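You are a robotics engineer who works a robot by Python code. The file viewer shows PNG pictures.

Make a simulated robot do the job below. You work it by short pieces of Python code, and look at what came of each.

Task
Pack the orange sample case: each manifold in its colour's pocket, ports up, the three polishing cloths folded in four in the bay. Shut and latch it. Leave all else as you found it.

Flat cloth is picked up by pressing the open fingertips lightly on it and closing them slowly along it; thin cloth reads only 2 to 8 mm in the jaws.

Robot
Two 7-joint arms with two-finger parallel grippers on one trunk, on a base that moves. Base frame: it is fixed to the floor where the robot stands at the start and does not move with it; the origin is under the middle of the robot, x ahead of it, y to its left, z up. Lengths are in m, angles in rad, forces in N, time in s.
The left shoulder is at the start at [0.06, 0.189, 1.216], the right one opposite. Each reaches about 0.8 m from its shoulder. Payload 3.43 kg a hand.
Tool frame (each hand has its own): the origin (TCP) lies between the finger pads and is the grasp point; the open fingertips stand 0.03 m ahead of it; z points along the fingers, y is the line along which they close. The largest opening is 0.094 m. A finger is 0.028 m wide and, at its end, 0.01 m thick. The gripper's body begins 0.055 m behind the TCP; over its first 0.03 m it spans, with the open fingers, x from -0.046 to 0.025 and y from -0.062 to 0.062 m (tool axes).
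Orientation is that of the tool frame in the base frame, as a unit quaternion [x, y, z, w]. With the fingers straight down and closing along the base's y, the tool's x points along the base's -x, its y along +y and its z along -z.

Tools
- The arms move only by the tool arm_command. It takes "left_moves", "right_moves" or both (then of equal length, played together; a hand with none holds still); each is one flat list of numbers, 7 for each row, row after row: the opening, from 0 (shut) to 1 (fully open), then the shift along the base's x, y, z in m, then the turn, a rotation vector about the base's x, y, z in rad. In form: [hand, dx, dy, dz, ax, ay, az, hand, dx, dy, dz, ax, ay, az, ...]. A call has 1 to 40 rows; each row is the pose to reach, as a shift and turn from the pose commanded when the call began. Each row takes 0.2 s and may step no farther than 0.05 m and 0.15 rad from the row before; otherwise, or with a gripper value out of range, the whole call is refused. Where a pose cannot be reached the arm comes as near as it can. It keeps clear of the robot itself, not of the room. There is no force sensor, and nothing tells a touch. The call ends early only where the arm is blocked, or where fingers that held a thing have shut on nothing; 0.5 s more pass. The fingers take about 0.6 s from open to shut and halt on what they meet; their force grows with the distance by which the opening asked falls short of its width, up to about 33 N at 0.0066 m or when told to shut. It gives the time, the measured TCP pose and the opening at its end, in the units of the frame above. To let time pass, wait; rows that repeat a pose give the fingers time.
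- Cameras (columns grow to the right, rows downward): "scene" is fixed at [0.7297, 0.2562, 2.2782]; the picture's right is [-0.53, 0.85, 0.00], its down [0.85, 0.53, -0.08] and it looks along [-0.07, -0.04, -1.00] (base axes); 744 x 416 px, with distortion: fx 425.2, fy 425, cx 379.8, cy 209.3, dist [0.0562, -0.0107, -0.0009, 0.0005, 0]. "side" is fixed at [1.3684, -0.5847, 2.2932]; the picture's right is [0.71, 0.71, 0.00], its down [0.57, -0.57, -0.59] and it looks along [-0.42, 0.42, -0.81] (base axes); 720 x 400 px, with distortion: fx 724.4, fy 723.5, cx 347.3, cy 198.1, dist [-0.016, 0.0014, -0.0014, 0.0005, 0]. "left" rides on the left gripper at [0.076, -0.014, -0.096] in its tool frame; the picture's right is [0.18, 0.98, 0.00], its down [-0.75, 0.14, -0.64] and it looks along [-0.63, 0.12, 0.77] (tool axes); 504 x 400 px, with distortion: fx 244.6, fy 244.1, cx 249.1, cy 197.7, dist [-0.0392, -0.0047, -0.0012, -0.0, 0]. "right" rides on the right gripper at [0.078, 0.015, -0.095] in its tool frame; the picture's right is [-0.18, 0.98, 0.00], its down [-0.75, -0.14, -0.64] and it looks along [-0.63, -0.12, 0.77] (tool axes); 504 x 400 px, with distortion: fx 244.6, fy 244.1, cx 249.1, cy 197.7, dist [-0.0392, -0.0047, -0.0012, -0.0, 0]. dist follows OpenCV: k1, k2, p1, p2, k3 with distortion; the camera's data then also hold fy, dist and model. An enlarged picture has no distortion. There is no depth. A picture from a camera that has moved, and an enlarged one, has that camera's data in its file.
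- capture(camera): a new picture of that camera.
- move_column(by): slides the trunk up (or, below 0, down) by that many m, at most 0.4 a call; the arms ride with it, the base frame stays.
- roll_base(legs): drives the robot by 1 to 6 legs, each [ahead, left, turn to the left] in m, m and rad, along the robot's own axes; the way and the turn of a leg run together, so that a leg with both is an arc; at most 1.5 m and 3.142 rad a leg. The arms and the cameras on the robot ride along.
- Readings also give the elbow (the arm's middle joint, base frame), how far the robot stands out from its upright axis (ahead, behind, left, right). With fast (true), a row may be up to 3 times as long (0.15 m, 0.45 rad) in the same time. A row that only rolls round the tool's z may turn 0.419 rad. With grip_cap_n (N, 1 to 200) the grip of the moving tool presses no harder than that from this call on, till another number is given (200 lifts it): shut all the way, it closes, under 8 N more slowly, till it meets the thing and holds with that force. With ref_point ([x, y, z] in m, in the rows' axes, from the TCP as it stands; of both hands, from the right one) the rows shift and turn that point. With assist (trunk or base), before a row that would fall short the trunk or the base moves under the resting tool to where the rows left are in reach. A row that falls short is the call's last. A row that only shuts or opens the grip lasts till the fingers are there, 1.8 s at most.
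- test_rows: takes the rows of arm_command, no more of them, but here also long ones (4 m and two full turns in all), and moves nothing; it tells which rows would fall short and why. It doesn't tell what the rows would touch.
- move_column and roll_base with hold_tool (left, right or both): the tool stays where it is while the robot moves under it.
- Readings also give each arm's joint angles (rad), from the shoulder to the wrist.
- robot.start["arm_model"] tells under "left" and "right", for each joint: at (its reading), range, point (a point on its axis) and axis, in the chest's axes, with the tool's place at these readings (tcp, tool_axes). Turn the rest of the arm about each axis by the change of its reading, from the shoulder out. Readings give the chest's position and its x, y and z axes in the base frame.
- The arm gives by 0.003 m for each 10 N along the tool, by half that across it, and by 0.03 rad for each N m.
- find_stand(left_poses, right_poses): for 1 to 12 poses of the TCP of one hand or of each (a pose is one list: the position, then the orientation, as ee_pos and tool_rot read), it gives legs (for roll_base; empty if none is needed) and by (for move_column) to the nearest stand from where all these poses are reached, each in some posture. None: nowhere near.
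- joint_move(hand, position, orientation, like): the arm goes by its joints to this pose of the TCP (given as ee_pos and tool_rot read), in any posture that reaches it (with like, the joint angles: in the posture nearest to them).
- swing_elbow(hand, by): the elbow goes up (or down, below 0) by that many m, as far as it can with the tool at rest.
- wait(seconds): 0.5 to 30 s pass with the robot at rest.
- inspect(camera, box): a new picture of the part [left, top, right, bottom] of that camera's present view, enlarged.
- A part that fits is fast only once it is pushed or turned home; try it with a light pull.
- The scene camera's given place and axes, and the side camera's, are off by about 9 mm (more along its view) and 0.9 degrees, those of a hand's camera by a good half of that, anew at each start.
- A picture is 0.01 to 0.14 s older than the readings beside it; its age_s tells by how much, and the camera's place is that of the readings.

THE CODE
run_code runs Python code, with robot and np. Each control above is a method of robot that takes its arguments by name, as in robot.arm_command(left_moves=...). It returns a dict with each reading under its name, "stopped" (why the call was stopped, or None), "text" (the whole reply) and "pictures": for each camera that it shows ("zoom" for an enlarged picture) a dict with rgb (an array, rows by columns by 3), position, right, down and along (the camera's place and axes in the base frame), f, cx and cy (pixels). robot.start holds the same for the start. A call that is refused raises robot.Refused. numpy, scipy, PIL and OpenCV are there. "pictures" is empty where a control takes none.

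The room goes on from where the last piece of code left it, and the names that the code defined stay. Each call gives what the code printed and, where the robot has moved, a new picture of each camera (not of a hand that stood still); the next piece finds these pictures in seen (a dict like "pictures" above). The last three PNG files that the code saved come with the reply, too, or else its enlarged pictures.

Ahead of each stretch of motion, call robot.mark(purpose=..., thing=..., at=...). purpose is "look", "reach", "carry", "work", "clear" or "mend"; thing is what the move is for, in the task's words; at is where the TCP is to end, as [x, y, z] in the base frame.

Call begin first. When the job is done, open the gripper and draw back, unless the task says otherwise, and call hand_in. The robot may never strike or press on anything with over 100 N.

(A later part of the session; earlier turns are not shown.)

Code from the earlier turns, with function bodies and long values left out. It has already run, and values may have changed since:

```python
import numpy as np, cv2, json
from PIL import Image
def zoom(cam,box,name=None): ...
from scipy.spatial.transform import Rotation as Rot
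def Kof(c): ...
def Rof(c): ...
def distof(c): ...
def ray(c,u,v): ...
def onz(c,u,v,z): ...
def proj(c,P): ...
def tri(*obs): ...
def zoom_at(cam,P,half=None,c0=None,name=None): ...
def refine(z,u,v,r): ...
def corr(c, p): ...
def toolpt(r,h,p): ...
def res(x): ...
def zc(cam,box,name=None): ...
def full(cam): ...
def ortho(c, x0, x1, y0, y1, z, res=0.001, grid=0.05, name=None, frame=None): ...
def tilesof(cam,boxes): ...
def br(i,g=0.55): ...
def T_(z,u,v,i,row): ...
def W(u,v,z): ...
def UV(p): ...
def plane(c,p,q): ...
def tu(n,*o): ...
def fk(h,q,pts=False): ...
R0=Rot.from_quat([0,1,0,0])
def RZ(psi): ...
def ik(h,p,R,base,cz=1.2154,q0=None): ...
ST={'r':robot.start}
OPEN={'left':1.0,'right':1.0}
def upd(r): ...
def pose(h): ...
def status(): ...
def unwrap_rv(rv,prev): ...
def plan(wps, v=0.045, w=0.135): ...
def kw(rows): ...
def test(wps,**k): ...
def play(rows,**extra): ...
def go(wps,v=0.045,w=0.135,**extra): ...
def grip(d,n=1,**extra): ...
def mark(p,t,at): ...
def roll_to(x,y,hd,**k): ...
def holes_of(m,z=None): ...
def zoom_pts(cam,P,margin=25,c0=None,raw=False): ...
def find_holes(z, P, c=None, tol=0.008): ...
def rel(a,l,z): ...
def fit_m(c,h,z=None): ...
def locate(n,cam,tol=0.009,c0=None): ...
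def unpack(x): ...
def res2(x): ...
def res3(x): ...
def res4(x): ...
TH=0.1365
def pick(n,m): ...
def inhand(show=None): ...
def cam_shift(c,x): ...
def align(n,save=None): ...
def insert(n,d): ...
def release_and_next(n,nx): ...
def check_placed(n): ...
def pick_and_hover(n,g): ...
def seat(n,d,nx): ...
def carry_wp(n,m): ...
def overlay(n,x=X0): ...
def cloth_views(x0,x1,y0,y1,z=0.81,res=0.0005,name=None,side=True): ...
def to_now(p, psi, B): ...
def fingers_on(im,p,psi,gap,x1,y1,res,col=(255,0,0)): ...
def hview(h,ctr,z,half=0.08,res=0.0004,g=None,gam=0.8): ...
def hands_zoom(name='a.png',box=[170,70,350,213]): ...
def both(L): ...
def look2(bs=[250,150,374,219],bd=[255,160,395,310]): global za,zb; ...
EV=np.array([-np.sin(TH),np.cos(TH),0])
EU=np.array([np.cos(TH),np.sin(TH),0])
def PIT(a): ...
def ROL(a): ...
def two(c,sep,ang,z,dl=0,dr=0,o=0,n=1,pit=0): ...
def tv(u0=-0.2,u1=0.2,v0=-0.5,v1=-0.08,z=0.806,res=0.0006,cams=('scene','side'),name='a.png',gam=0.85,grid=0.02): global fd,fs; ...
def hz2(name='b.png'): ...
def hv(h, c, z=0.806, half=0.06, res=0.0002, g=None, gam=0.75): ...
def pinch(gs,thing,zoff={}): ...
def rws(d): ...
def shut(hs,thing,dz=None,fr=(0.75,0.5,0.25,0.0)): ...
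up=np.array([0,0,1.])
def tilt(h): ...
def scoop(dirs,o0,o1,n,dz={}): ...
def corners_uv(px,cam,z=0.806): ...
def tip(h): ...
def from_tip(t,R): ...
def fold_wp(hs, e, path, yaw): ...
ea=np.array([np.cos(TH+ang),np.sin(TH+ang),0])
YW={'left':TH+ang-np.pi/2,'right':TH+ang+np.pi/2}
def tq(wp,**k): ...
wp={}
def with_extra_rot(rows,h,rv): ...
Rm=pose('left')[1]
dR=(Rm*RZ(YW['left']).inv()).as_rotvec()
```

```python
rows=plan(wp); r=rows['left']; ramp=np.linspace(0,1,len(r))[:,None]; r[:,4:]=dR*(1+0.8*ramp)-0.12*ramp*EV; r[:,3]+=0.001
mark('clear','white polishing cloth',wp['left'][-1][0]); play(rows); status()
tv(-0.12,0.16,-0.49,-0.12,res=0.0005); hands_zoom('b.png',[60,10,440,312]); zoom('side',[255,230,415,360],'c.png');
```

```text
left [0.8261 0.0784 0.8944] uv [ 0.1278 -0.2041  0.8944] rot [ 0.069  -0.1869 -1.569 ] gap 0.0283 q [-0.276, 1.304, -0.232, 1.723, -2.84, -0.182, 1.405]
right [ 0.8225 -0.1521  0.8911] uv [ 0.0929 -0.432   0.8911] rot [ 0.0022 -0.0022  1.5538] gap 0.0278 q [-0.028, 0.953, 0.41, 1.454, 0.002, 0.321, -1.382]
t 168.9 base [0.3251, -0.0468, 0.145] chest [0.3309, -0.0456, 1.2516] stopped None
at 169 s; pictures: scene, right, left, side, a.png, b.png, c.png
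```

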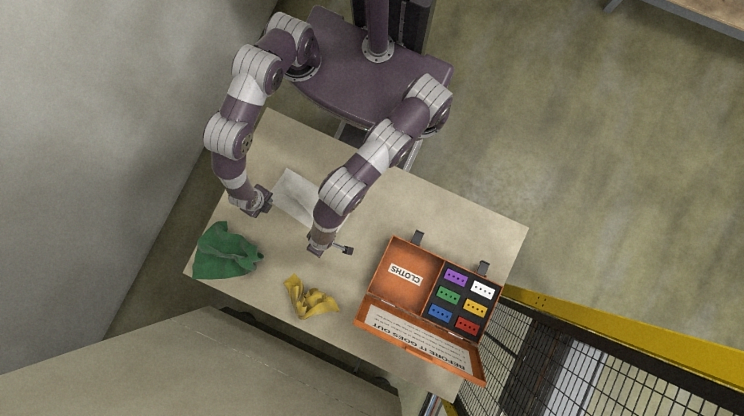

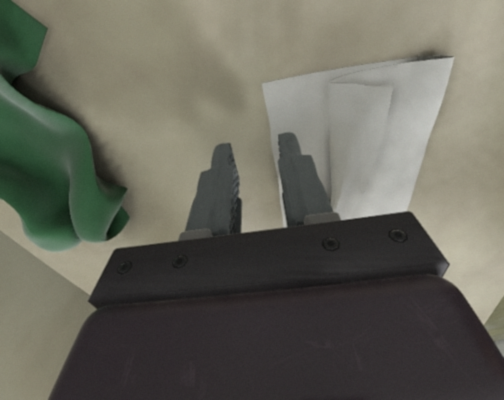

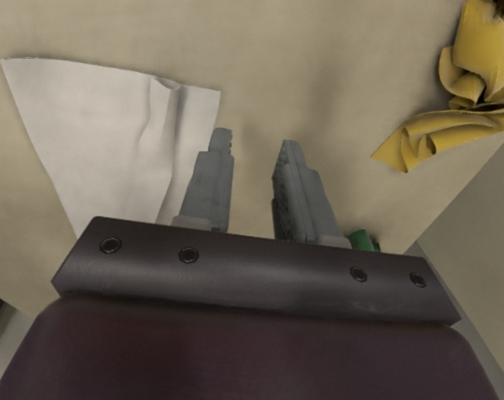

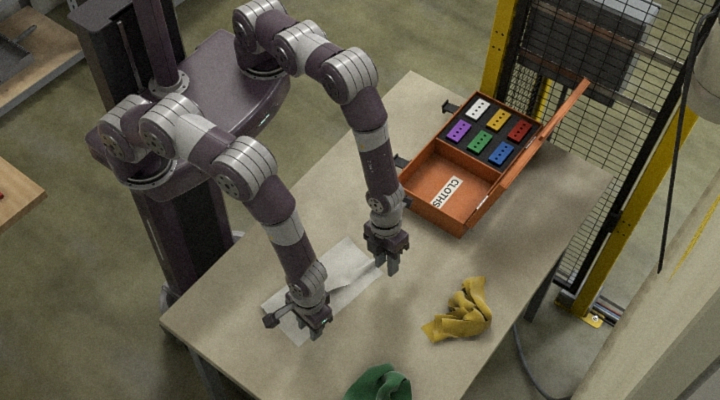

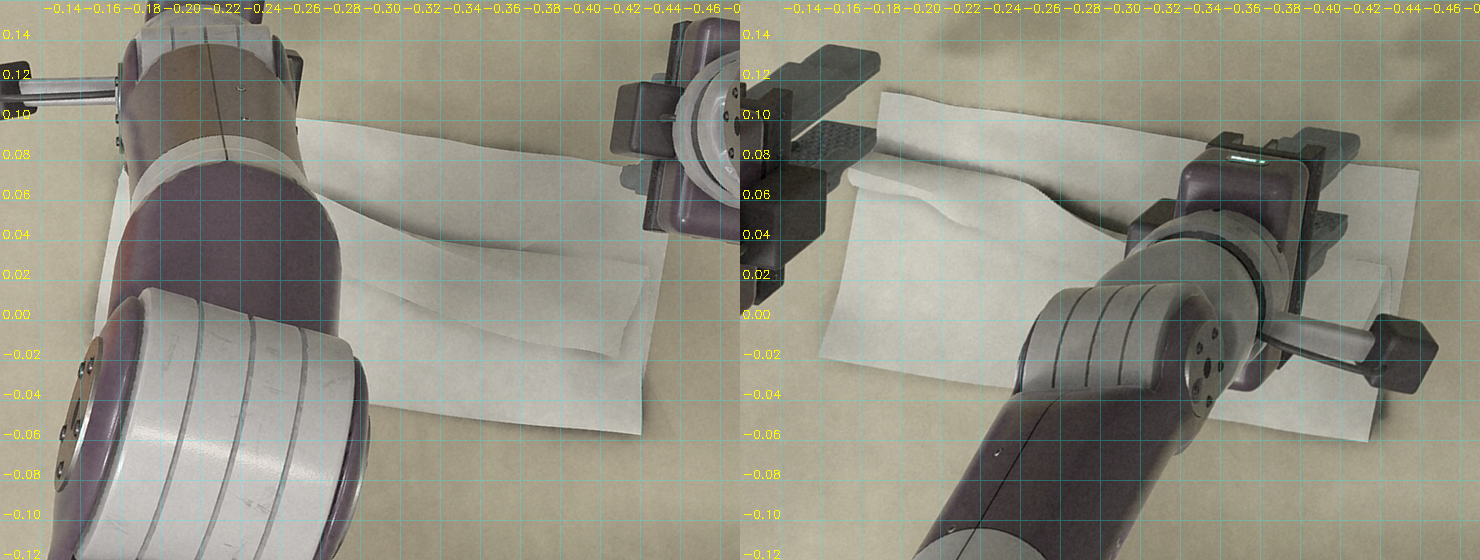

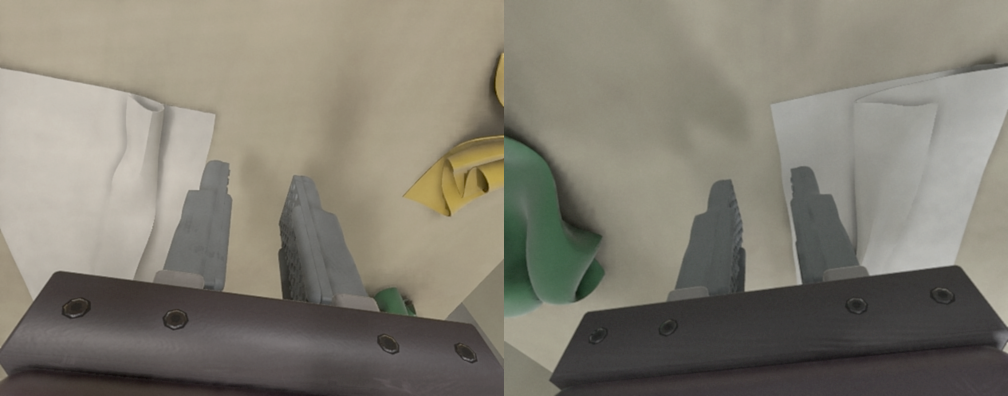

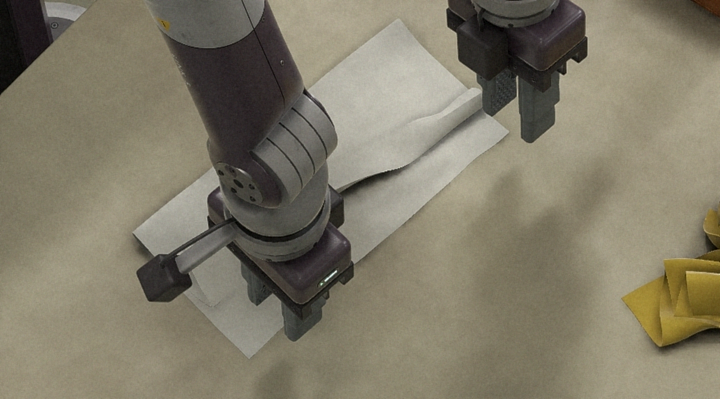

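```python
def dirv(a): return np.array([np.cos(TH+a),np.sin(TH+a),0])
def edge_pose(E,nin,yaw,depth=0.028,gap=0.036,tl=0.027):
    # E: (u,v) on the edge; nin: angle of the inward normal (table frame); outer finger lower
    n=dirv(nin); p=W(E[0],E[1],0)+n*(depth-gap/2); R=Rot.from_rotvec(-tl*np.cross(up,n))*RZ(TH+yaw); return p,R,n
ang=-0.144; ev=np.array([-np.sin(ang),np.cos(ang)])
EL=np.array([0.114,-0.190])-0.017*ev; ER=np.array([0.075,-0.459])+0.017*ev
pL,RL,nL=edge_pose(EL,ang+np.pi,ang-np.pi/2,0.026); pR,RR,nR=edge_pose(ER,ang+np.pi,ang+np.pi/2,0.028)
B=ST['r']['robot x, y, heading']; cz=ST['r']['chest position'][2]
q1,e=ik('left',[*pL[:2],0.89],RL,B,cz,q0=[-0.25,0.9,0.45,1.35,0,0.4,-1.4]); print(q1,e)
q0=np.array(ST['r']['left_joint angles'])
for s_ in np.linspace(0,1,9):
    a,b=fk('left',q0+(q1-q0)*s_); w=Rot.from_rotvec([0,0,B[2]]).apply(a)+[B[0],B[1],cz]; print(UV(w),b[:,2])
for a2 in (0,-0.8):
  for sep in (0.10,0.11,0.12,0.13):
    l,r_=two((0.0,-0.26),sep,TH+a2,0.84,-np.pi/2,np.pi/2)
    print(a2,sep,robot.find_stand(left_poses=[[*l[0],*l[1].as_quat()]],right_poses=[[*r_[0],*r_[1].as_quat()]])['text'][:150])
```

```text
[-0.3074  1.0519  0.3955  1.2008  0.0108  0.5214 -1.4253] 7.388701506991178e-07
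[ 0.1206 -0.2061  0.8959] [ 0.152  -0.0977 -0.9836]
[ 0.1473 -0.2162  0.9013] [ 0.2605 -0.1335 -0.9562]
[ 0.1708 -0.2137  0.9068] [ 0.3562 -0.1082 -0.9282]
[ 0.1854 -0.2018  0.9101] [ 0.4122 -0.0373 -0.9104]
[ 0.1878 -0.1861  0.9098] [ 0.4114  0.0518 -0.91  ]
[ 0.1775 -0.1734  0.9058] [ 0.3506  0.1266 -0.928 ]
[ 0.1565 -0.1699  0.8993] [ 0.2407  0.1558 -0.958 ]
[ 0.1298 -0.1802  0.8928] [ 0.1048  0.1175 -0.9876]
[ 0.1036 -0.2057  0.89  ] [-0.0267  0.0041 -0.9997]
0 0.1 legs: []
by: 0.0
0 0.11 legs: []
by: 0.0
0 0.12 legs: []
by: 0.0
0 0.13 legs: []
by: 0.0
-0.8 0.1 legs: []
by: 0.0
-0.8 0.11 legs: []
by: 0.0
-0.8 0.12 legs: []
by: 0.0
-0.8 0.13 legs: []
by: 0.0
at 169 s; pictures: scene, side
```

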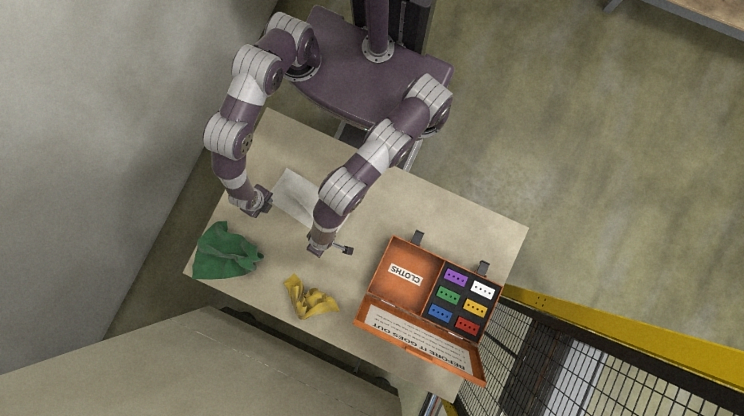

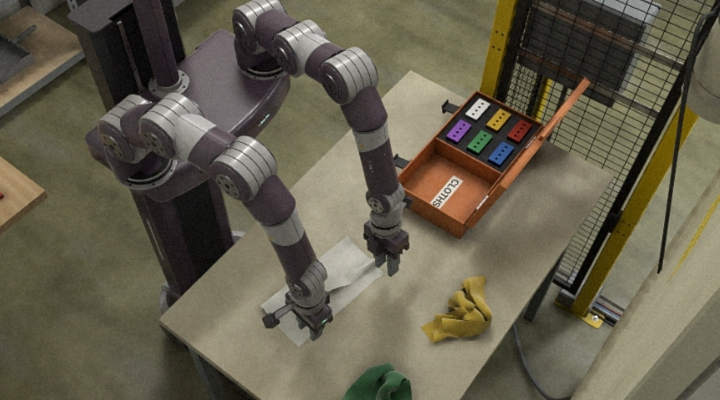

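```python
mark('mend','white polishing cloth',[*pL[:2],0.89])
r=upd(robot.joint_move(hand='left',position=[*map(float,pL[:2]),0.89],orientation=[float(x) for x in RL.as_quat()],like=[float(x) for x in q1])); status()
for a2 in (0,-0.8):
  for sep in (0.10,0.11,0.12,0.13,0.14):
    print(a2,sep,end=' '); tq(both([two((0.04,-0.28),0.2,TH+a2*0.7,0.89,-np.pi/2,np.pi/2),two((0.0,-0.24),sep,TH+a2,0.84,-np.pi/2,np.pi/2)]))
```

```text
left [0.8038 0.0731 0.8898] uv [ 0.105  -0.2063  0.8898] rot [-0.02    0.02   -1.5764] gap 0.0283 q [-0.318, 1.382, -0.417, 1.735, 0.007, 0.464, -1.412]
right [ 0.8229 -0.1517  0.8908] uv [ 0.0933 -0.4316  0.8908] rot [ 0.     -0.0022  1.5538] gap 0.0278 q [-0.028, 0.981, 0.25, 1.592, 0.002, 0.314, -1.381]
t 172.4 base [0.3251, -0.0468, 0.145] chest [0.3311, -0.0454, 1.2341] stopped None
0 0.1 5 every row is in reach
0 0.11 5 every row is in reach
0 0.12 5 every row is in reach
0 0.13 5 every row is in reach
0 0.14 5 every row is in reach
-0.8 0.1 7 every row is in reach
-0.8 0.11 7 every row is in reach
-0.8 0.12 7 every row is in reach
-0.8 0.13 7 every row is in reach
-0.8 0.14 7 every row is in reach
at 172 s; pictures: scene, left, side
```

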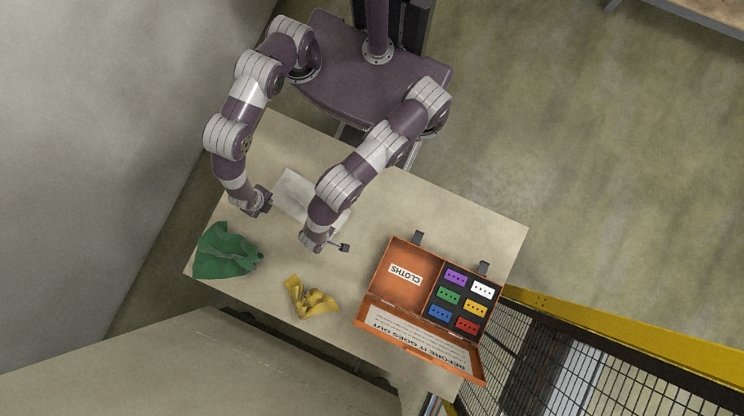

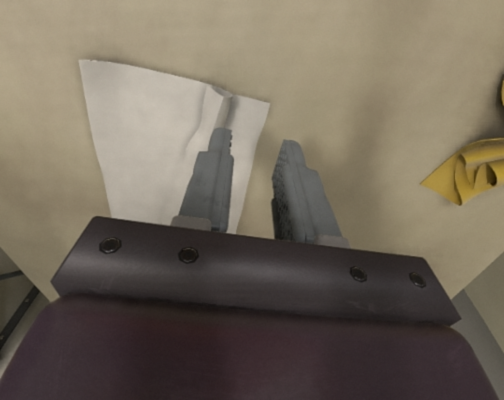

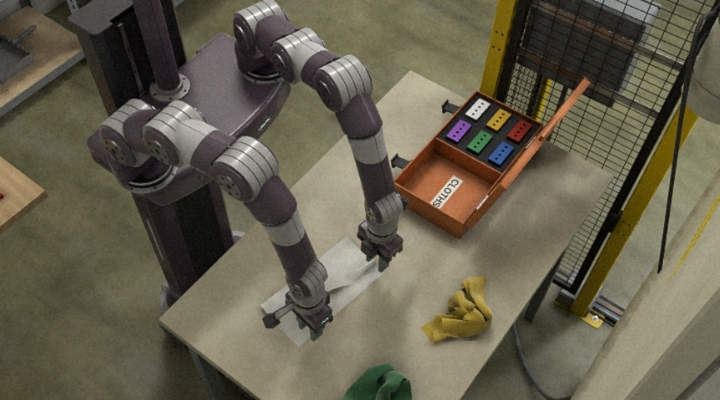

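```python
tq(both([two((0.04,-0.28),0.2,TH,0.89,-np.pi/2,np.pi/2),two((0.0,-0.24),0.04,TH,0.84,-np.pi/2,np.pi/2)]))
def gview(G,name='a.png',z=0.806,gap=0.036):
    ims=[]
    for h,(p,R,n) in G.items():
        u,v,_=UV(p); y=(R*R0.inv()).as_rotvec()[2]-TH; ims.append(hv(h,(u,v),z=z,g=(u,v,y,gap)))
    Image.fromarray(np.hstack(ims)).save(name)
G={'left':(pL,RL,nL),'right':(pR,RR,nR)}; gview(G)
```

```text
6 left hand would fall short: row 6 (row 6: the arm would meet the other arm; short by 0.011 m and 0.0 rad; another posture of the arm reaches the last pose; with assist the robot looks for a place from which the rows are in reach) | right hand would fall short: row 6 (row 6: the arm would meet the other arm; short by 0.02 m and 0.0
at 172 s; pictures: scene, side, a.png
```

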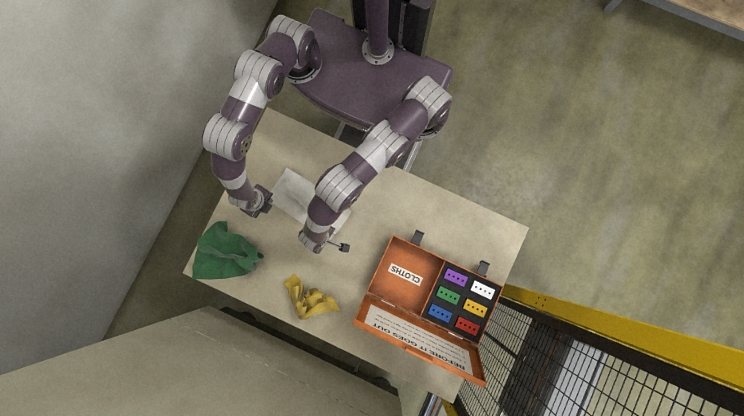

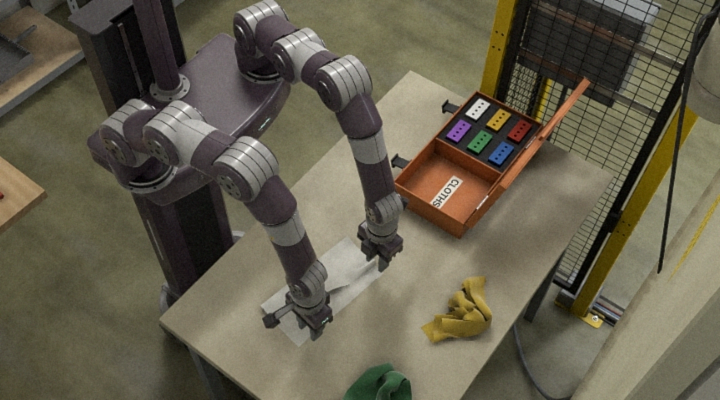

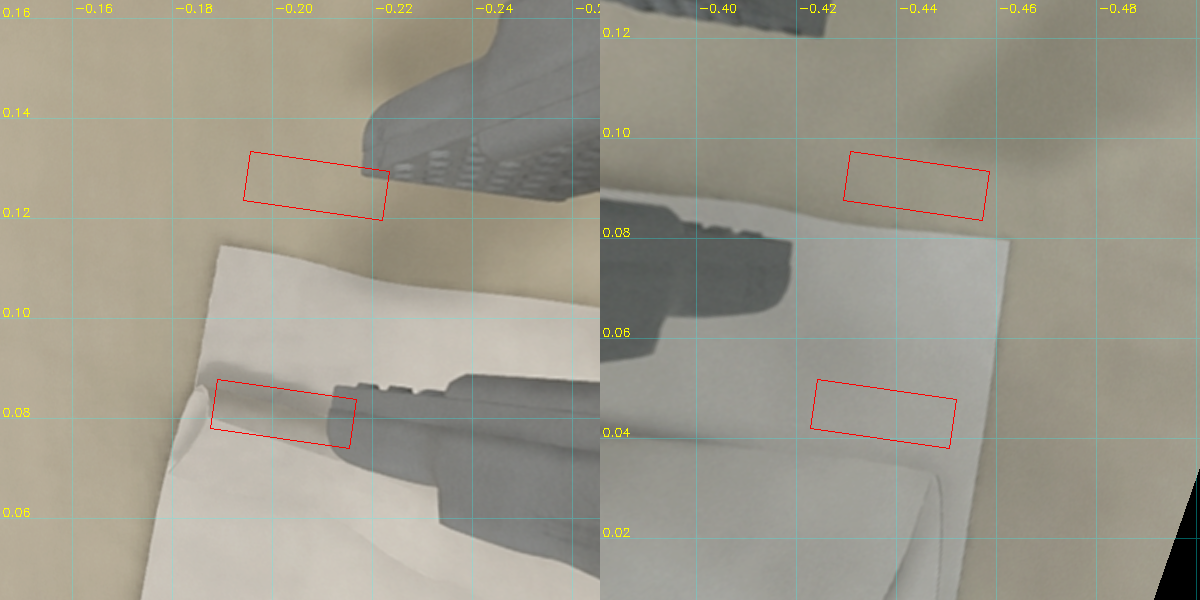

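```python
pR=pR+0.005*EU-0.003*EV; G={'left':(pL,RL,nL),'right':(pR,RR,nR)}
def press(G,zc_,thing,o=0.385,pre={},zpre=0.845):
    wp={}
    for h,(p,R,n) in G.items():
        k=pre.get(h,0.0)
        wp[h]=[([*(p-k*n)[:2],zpre],R,o),([*(p-k*n)[:2],zc_[h]+0.0045],R,o),([*p[:2],zc_[h]+0.0035],R,o),([*p[:2],zc_[h]],R,o)] if pre else [([*p[:2],zpre],R,o),([*p[:2],zc_[h]],R,o,2)]
    if not tq(wp): return None
    h0=list(G)[0]; mark('reach',thing,wp[h0][-1][0]); r=go(wp)
    lag={h:round(r[h+'_ee_pos'][2]-zc_[h],4) for h in G}; print('lag',lag,{h:tilt(h) for h in G}); return lag
lag=press(G,{'left':0.8330,'right':0.8312},'white polishing cloth',pre={'left':0.010}); hands_zoom('b.png'); status()
```

```text
5 every row is in reach
lag {'left': 0.002, 'right': 0.0027} {'left': array([-0.0264,  0.0051]), 'right': array([-0.0248,  0.0064])}
left [0.8009 0.0727 0.835 ] uv [ 0.1021 -0.2063  0.835 ] rot [-0.02    0.0222 -1.5764] gap 0.0363 q [-0.318, 1.534, -0.433, 1.646, 0.007, 0.421, -1.41]
right [ 0.8035 -0.1668  0.8339] uv [ 0.0721 -0.444   0.8339] rot [0.0222 0.0177 1.5594] gap 0.0355 q [0.002, 1.101, 0.29, 1.531, 0.019, 0.244, -1.435]
t 173.8 base [0.3251, -0.0468, 0.145] chest [0.3297, -0.0458, 1.23] stopped None
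at 174 s; pictures: scene, right, left, side, b.png
```

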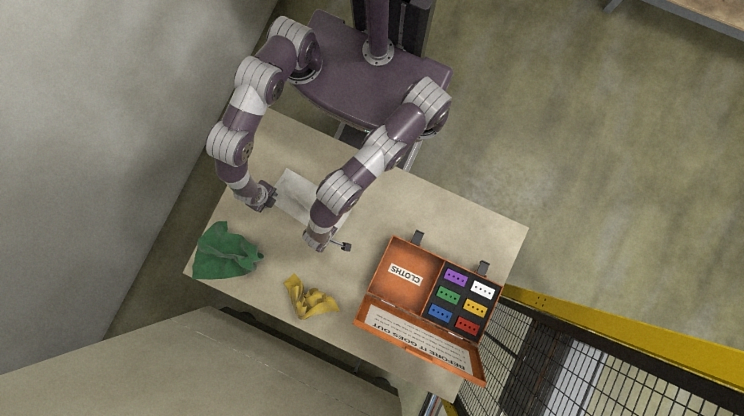

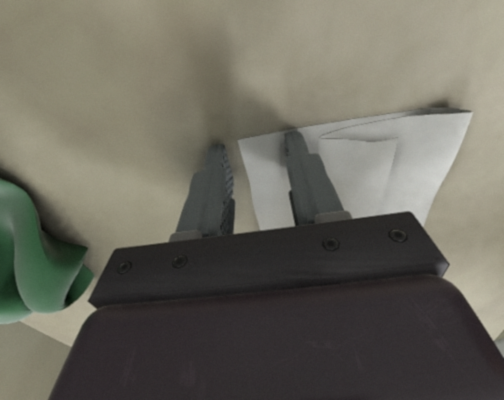

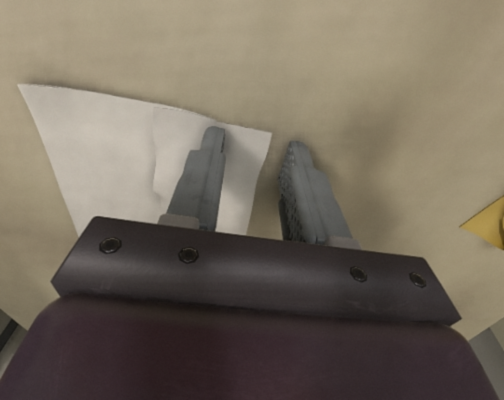

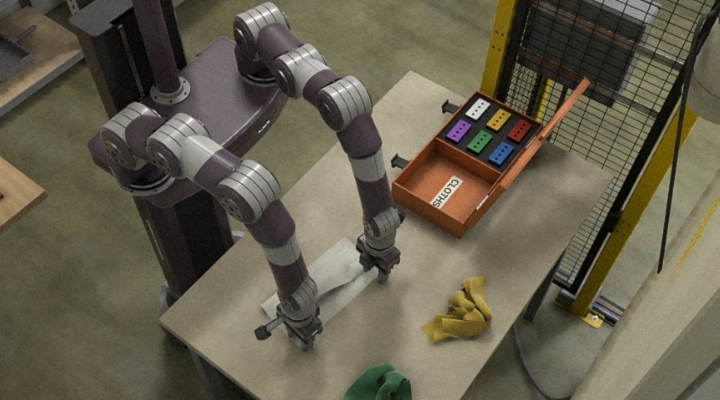

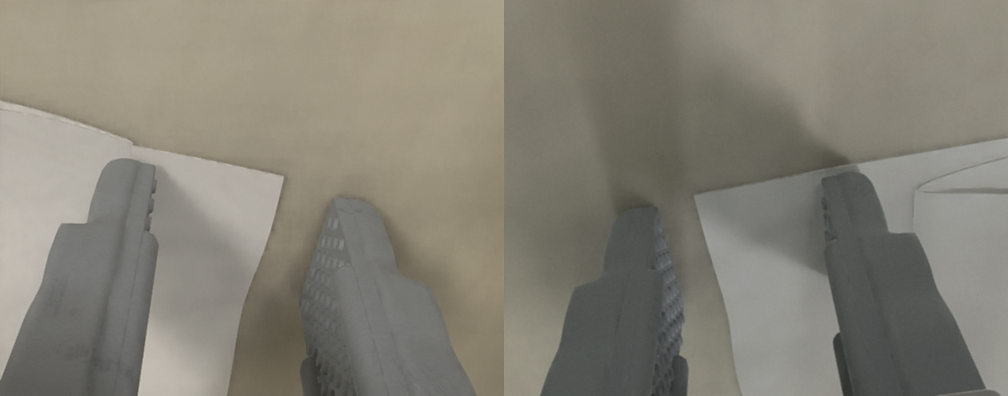

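```python
def scoop2(G,o0,o1,n,dz={},dt={}):
    rows={}
    for h,(p,R,e) in G.items():
        rv=-dt.get(h,0)*np.cross(up,e)
        rows[h]=np.array([[o0+(o1-o0)*k/n,*(e[:2]*(o0-o1)*0.094/2*k/n),dz.get(h,0),*rv] for k in range(1,n+1)])
    r=play(rows); print('gaps',{h:r[h+'_finger_gap'] for h in G},'z',{h:round(r[h+'_ee_pos'][2],4) for h in G},r['time_s']); return r
mark('work','white polishing cloth',pose('left')[0])
scoop2(G,0.385,0.15,5,dz={'right':0.0008},dt={'left':0.018}); hands_zoom('b.png')
```

```text
gaps {'left': 0.0133, 'right': 0.0133} z {'left': 0.8352, 'right': 0.8338} 175.2
at 175 s; pictures: scene, right, left, side, b.png
```

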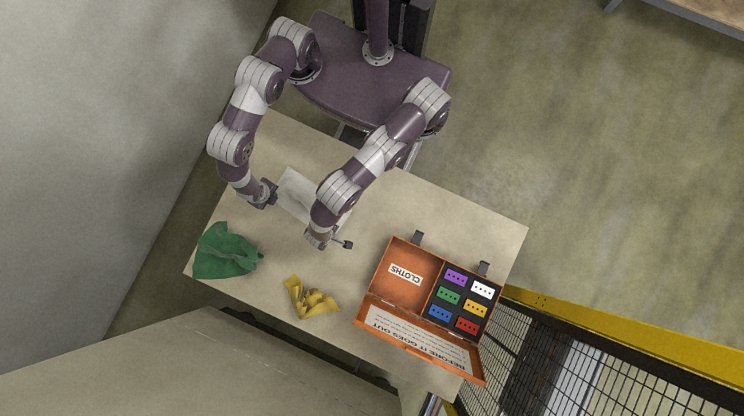

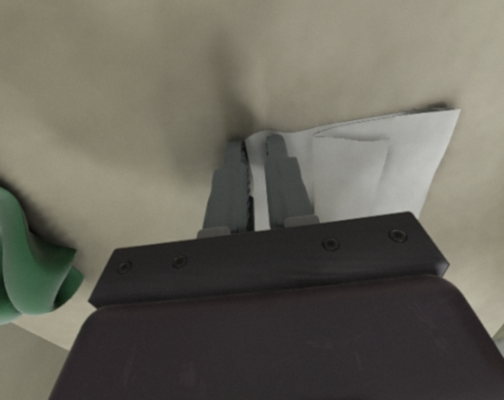

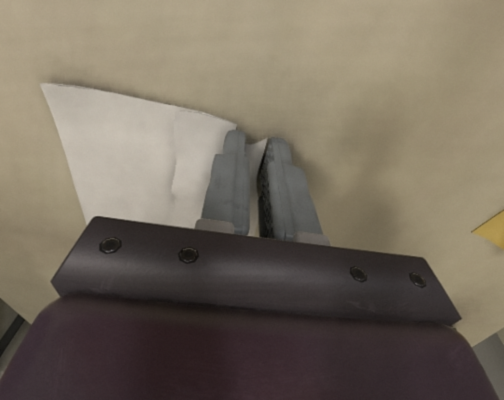

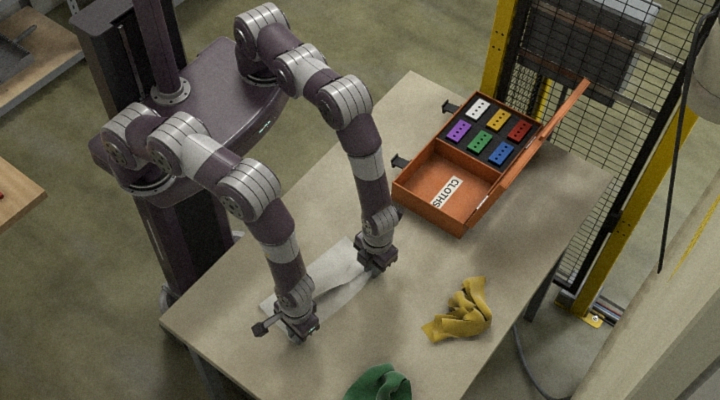

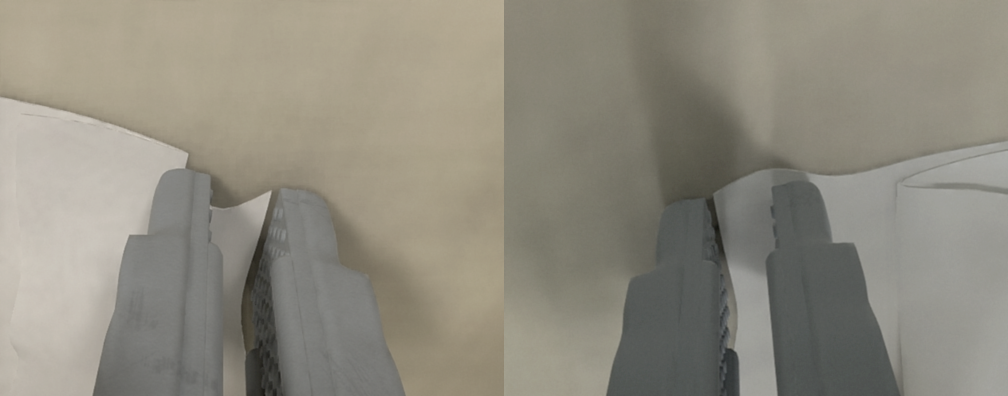

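```python
rows={'left':np.array([[o,*(nL[:2]*s),0,0,0,0] for o,s in ((0.10,0.002),(0.05,0.004),(0.0,0.006))]),
      'right':np.array([[o,*(nR[:2]*s),0,*(0.015*np.cross(up,nR))] for o,s in ((0.10,0.0005),(0.05,0.001),(0.0,0.0015))])}
r=play(rows); status(); hands_zoom('b.png')
```

```text
left [0.7853 0.0729 0.8356] uv [ 0.0866 -0.204   0.8356] rot [-0.0311  0.0311 -1.5762] gap 0.0 q [-0.323, 1.501, -0.415, 1.712, 0.019, 0.38, -1.417]
right [ 0.7914 -0.1661  0.8342] uv [ 0.0602 -0.4416  0.8342] rot [0.0089 0.0089 1.5595] gap 0.0 q [-0.005, 1.07, 0.319, 1.581, 0.01, 0.182, -1.421]
t 176.1 base [0.3251, -0.0468, 0.145] chest [0.3302, -0.0454, 1.2299] stopped None
at 176 s; pictures: scene, right, left, side, b.png
```

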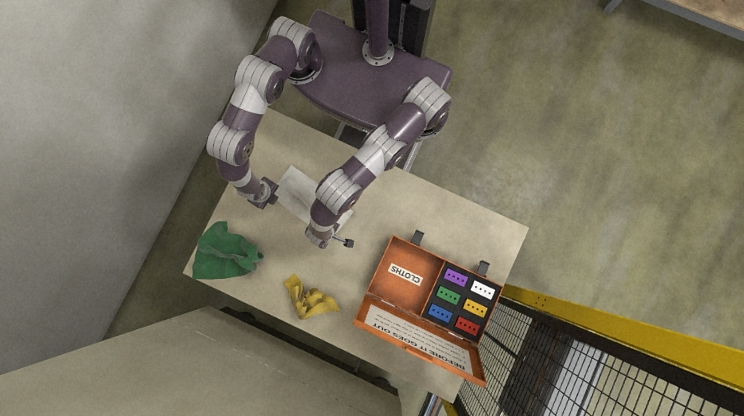

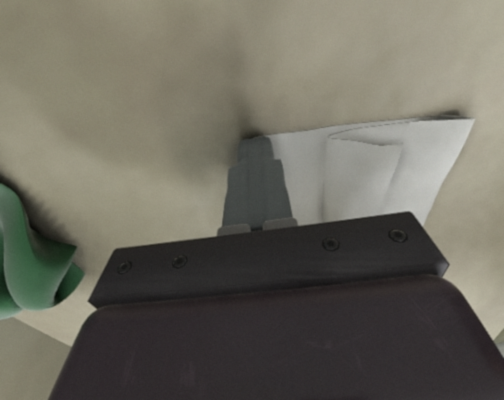

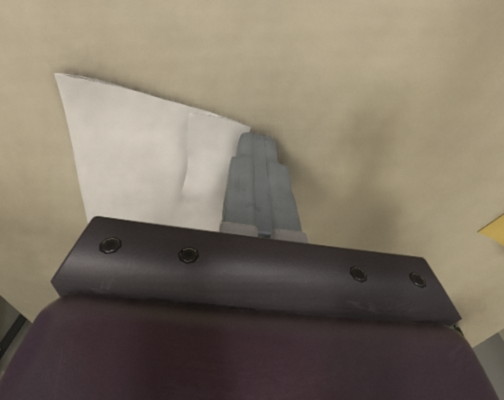

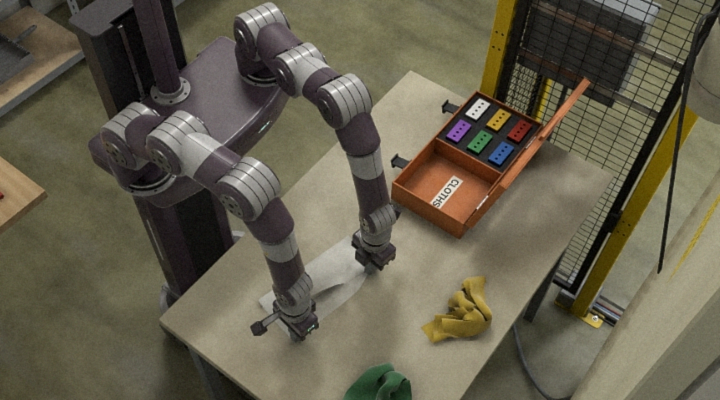

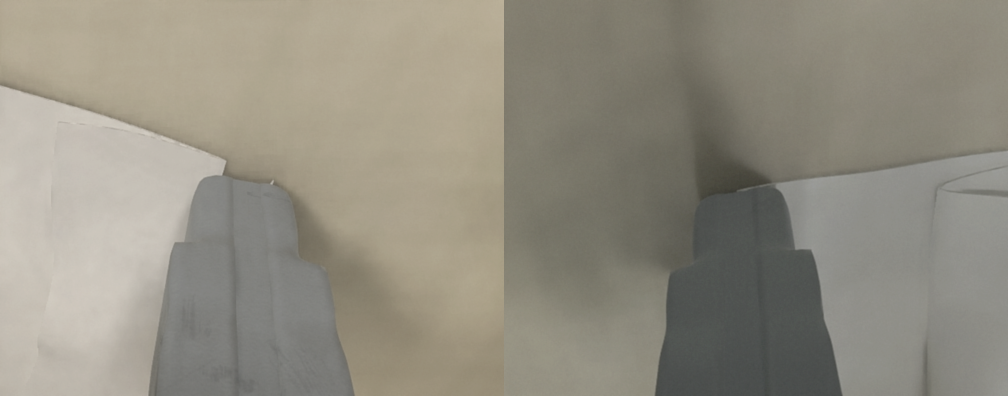

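```python
wp={}
for h,(p,R,n) in G.items():
    q,_=pose(h); tl={'left':0.02,'right':0.003}[h]; R=Rot.from_rotvec(-tl*np.cross(up,n))*RZ(TH+ang+(-1 if h=='left' else 1)*np.pi/2)
    wp[h]=[(q+0.012*up,R,0.0),(q+0.018*up+0.006*n,R,0.45,2)]
mark('mend','white polishing cloth',wp['left'][-1][0]); go(wp); status()
G={h:(pose(h)[0],wp[h][-1][1],G[h][2]) for h in G}; gview(G,gap=0.042)
```

```text
left [0.7781 0.0738 0.8505] uv [ 0.0796 -0.2022  0.8505] rot [-0.0178  0.0245 -1.5848] gap 0.042 q [-0.326, 1.438, -0.407, 1.796, 0.002, 0.34, -1.407]
right [ 0.7852 -0.1664  0.8502] uv [ 0.054  -0.4411  0.8502] rot [0.0022 0.0044 1.568 ] gap 0.042 q [-0.009, 1.002, 0.337, 1.646, -0.009, 0.157, -1.405]
t 177.2 base [0.3251, -0.0468, 0.145] chest [0.331, -0.0453, 1.2298] stopped None
at 177 s; pictures: scene, right, left, side, a.png
```

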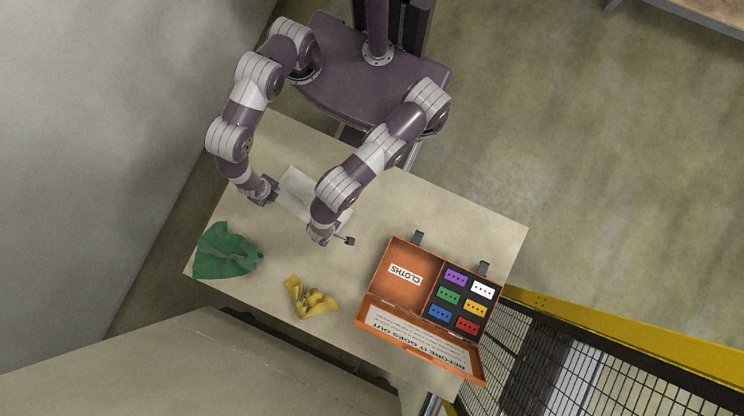

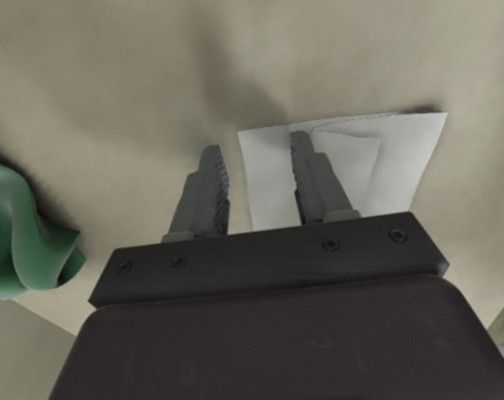

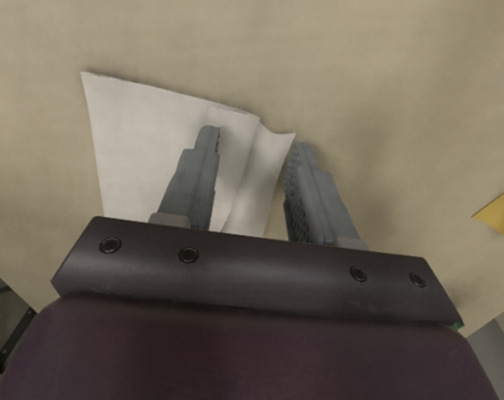

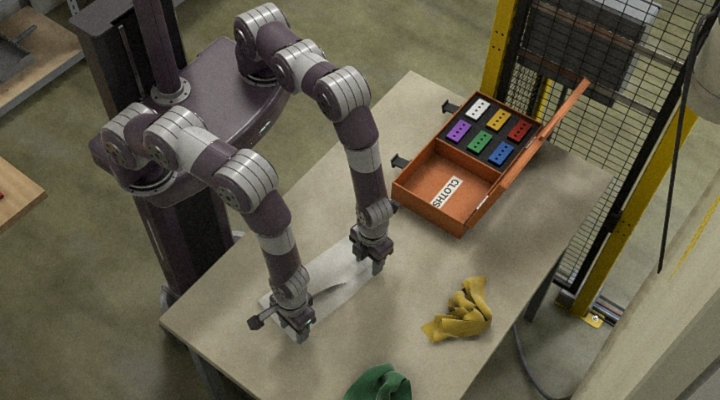

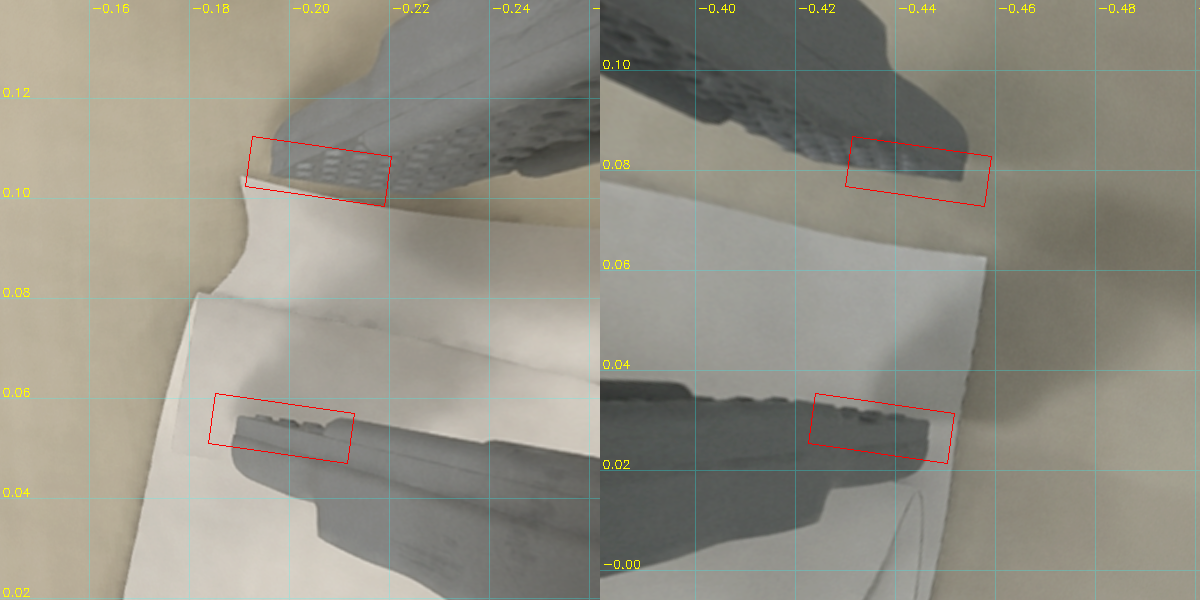

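```python
def Rtilt(n,yaw,tl): return Rot.from_rotvec(-tl*np.cross(up,n))*RZ(TH+yaw)
G={'left':(W(0.0915,-0.203,0),Rtilt(nL,ang-np.pi/2,0.033),nL),'right':(W(0.051,-0.4415,0),Rtilt(nR,ang+np.pi/2,0.003),nR)}
OO={'left':0.35,'right':0.425}
wp={h:[([*p[:2],0.845],R,OO[h]),([*p[:2],{'left':0.8328,'right':0.8318}[h]],R,OO[h],2)] for h,(p,R,n) in G.items()}
mark('reach','white polishing cloth',wp['left'][-1][0]); r=go(wp); print({h:(pose(h)[0][2],tilt(h)) for h in G}); hands_zoom('a.png')
def scoop3(G,f,n,mv=1.0,dz={},dt={}):
    rows={}
    for h,(p,R,e) in G.items():
        o0=OPEN[h]; o1=o0*f; rv=-dt.get(h,0)*np.cross(up,e)
        rows[h]=np.array([[o0+(o1-o0)*k/n,*(e[:2]*mv*(o0-o1)*0.094/2*k/n),dz.get(h,0),*rv] for k in range(1,n+1)])
    r=play(rows); print('gaps',{h:r[h+'_finger_gap'] for h in G},'z',{h:round(r[h+'_ee_pos'][2],4) for h in G},r['time_s']); return r
mark('work','white polishing cloth',pose('left')[0]); scoop3(G,0.55,4); hands_zoom('b.png')
```

```text
{'left': (np.float64(0.8355), array([-0.0364,  0.0051])), 'right': (np.float64(0.8335), array([-0.0044, -0.0008]))}
gaps {'left': 0.0174, 'right': 0.0211} z {'left': 0.8358, 'right': 0.8336} 179.5
at 179 s; pictures: scene, right, left, side, a.png, b.png
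```

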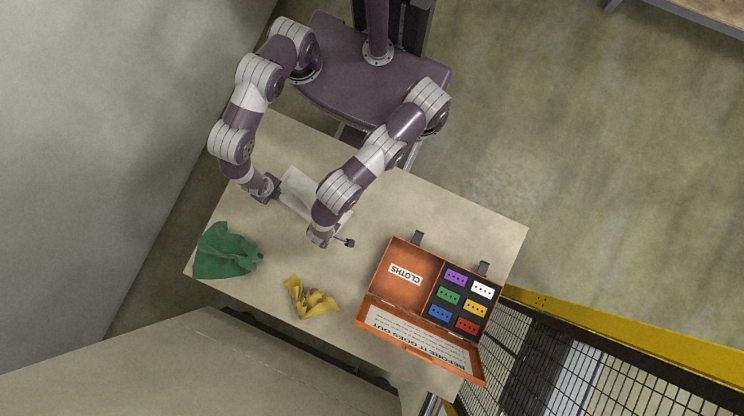

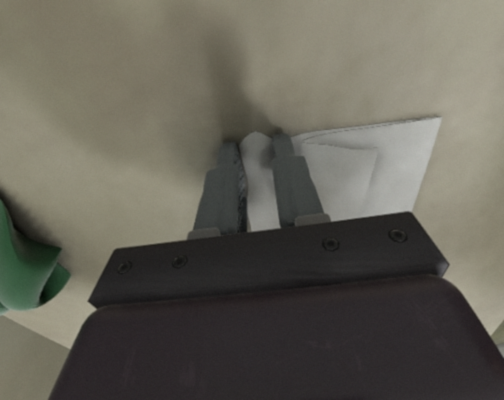

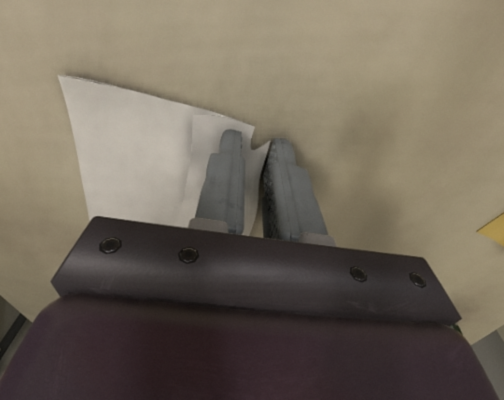

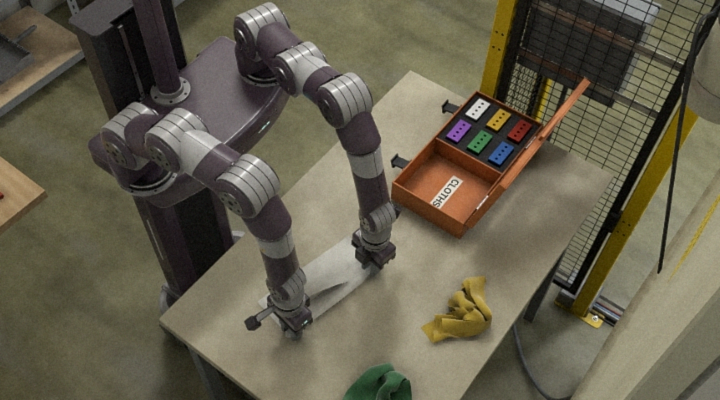

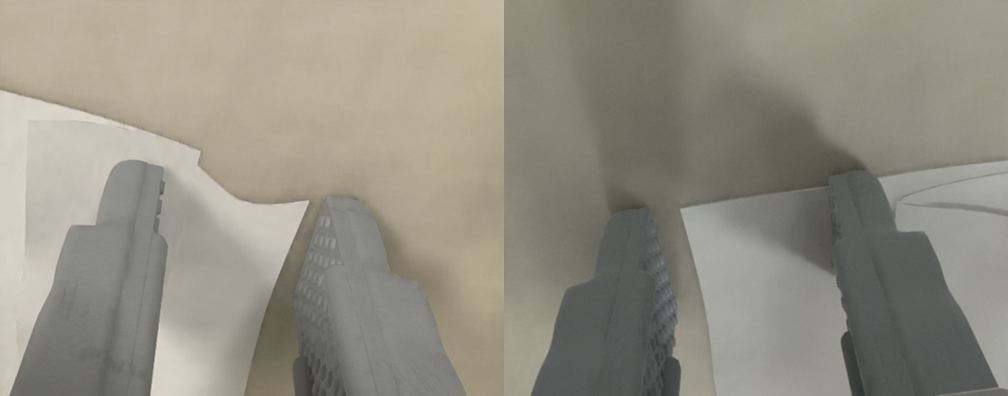

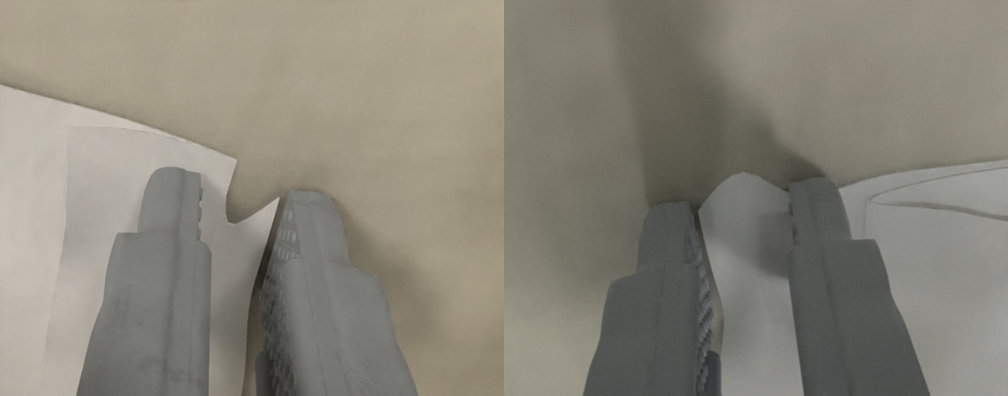

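```python
scoop3(G,0.0,5); hands_zoom('b.png'); status()
```

```text
gaps {'left': 0.0, 'right': 0.0022} z {'left': 0.8362, 'right': 0.8339} 180.9
left [0.7747 0.0744 0.8362] uv [ 0.0764 -0.2011  0.8362] rot [-0.0245  0.02   -1.5763] gap 0.0 q [-0.323, 1.466, -0.386, 1.768, 0.028, 0.318, -1.426]
right [ 0.7636 -0.1667  0.8339] uv [ 0.0325 -0.4384  0.8339] rot [0.0044 0.     1.5595] gap 0.0022 q [-0.014, 1.018, 0.38, 1.669, 0.037, 0.077, -1.436]
t 180.9 base [0.3251, -0.0468, 0.145] chest [0.3302, -0.0454, 1.2299] stopped None
at 181 s; pictures: scene, right, left, side, b.png
```

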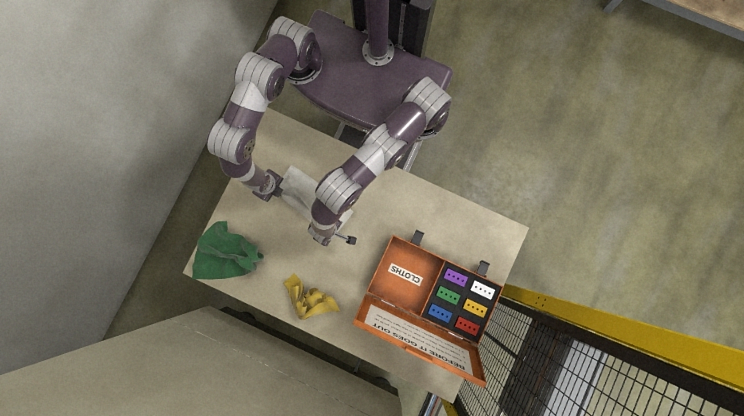

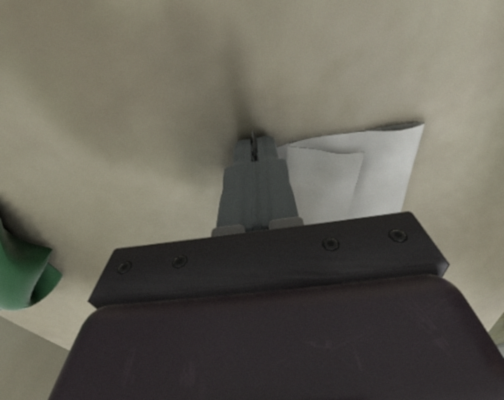

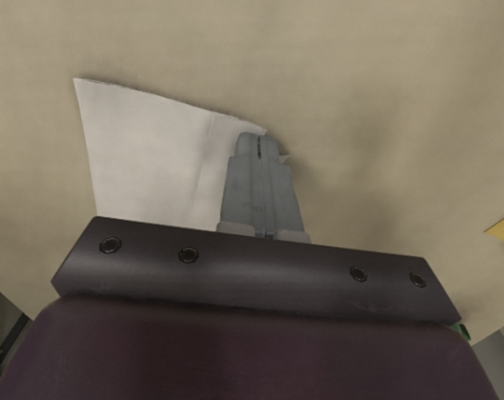

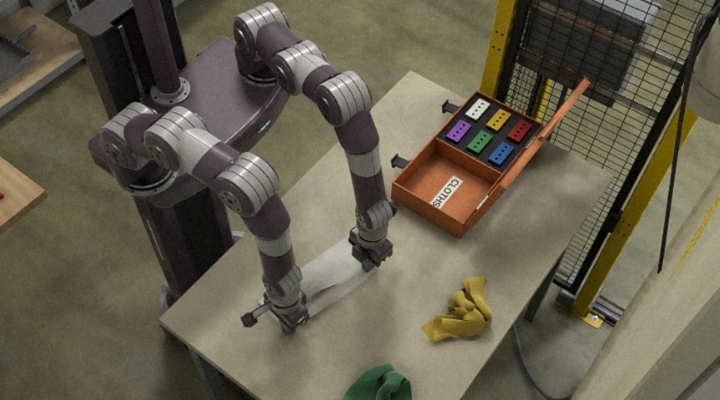

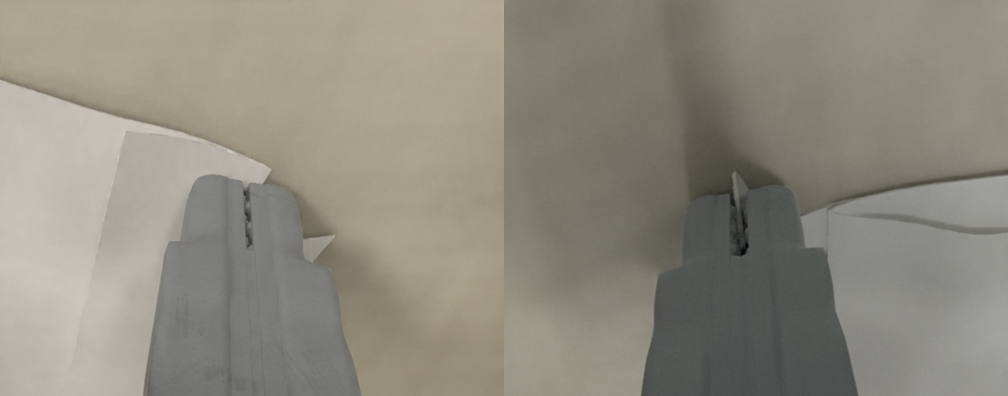

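```python
wp={h:[(pose(h)[0]+0.03*up,G[h][1],0.0,2)] for h in G}
mark('work','white polishing cloth',wp['left'][-1][0]); go(wp); status(); hands_zoom('b.png',[110,40,400,270]); zoom('side',[255,230,415,360],'c.png');
```

```text
left [0.7734 0.0744 0.8632] uv [ 0.0751 -0.2009  0.8632] rot [-0.0267  0.0311 -1.5763] gap 0.0 q [-0.326, 1.388, -0.386, 1.824, 0.009, 0.351, -1.403]
right [ 0.7618 -0.1675  0.8631] uv [ 0.0307 -0.439   0.8631] rot [0.     0.0022 1.5651] gap 0.0022 q [-0.016, 0.925, 0.374, 1.745, -0.012, 0.098, -1.393]
t 181.8 base [0.325, -0.0468, 0.145] chest [0.3306, -0.0454, 1.2297] stopped None
at 182 s; pictures: scene, right, left, side, b.png, c.png
```

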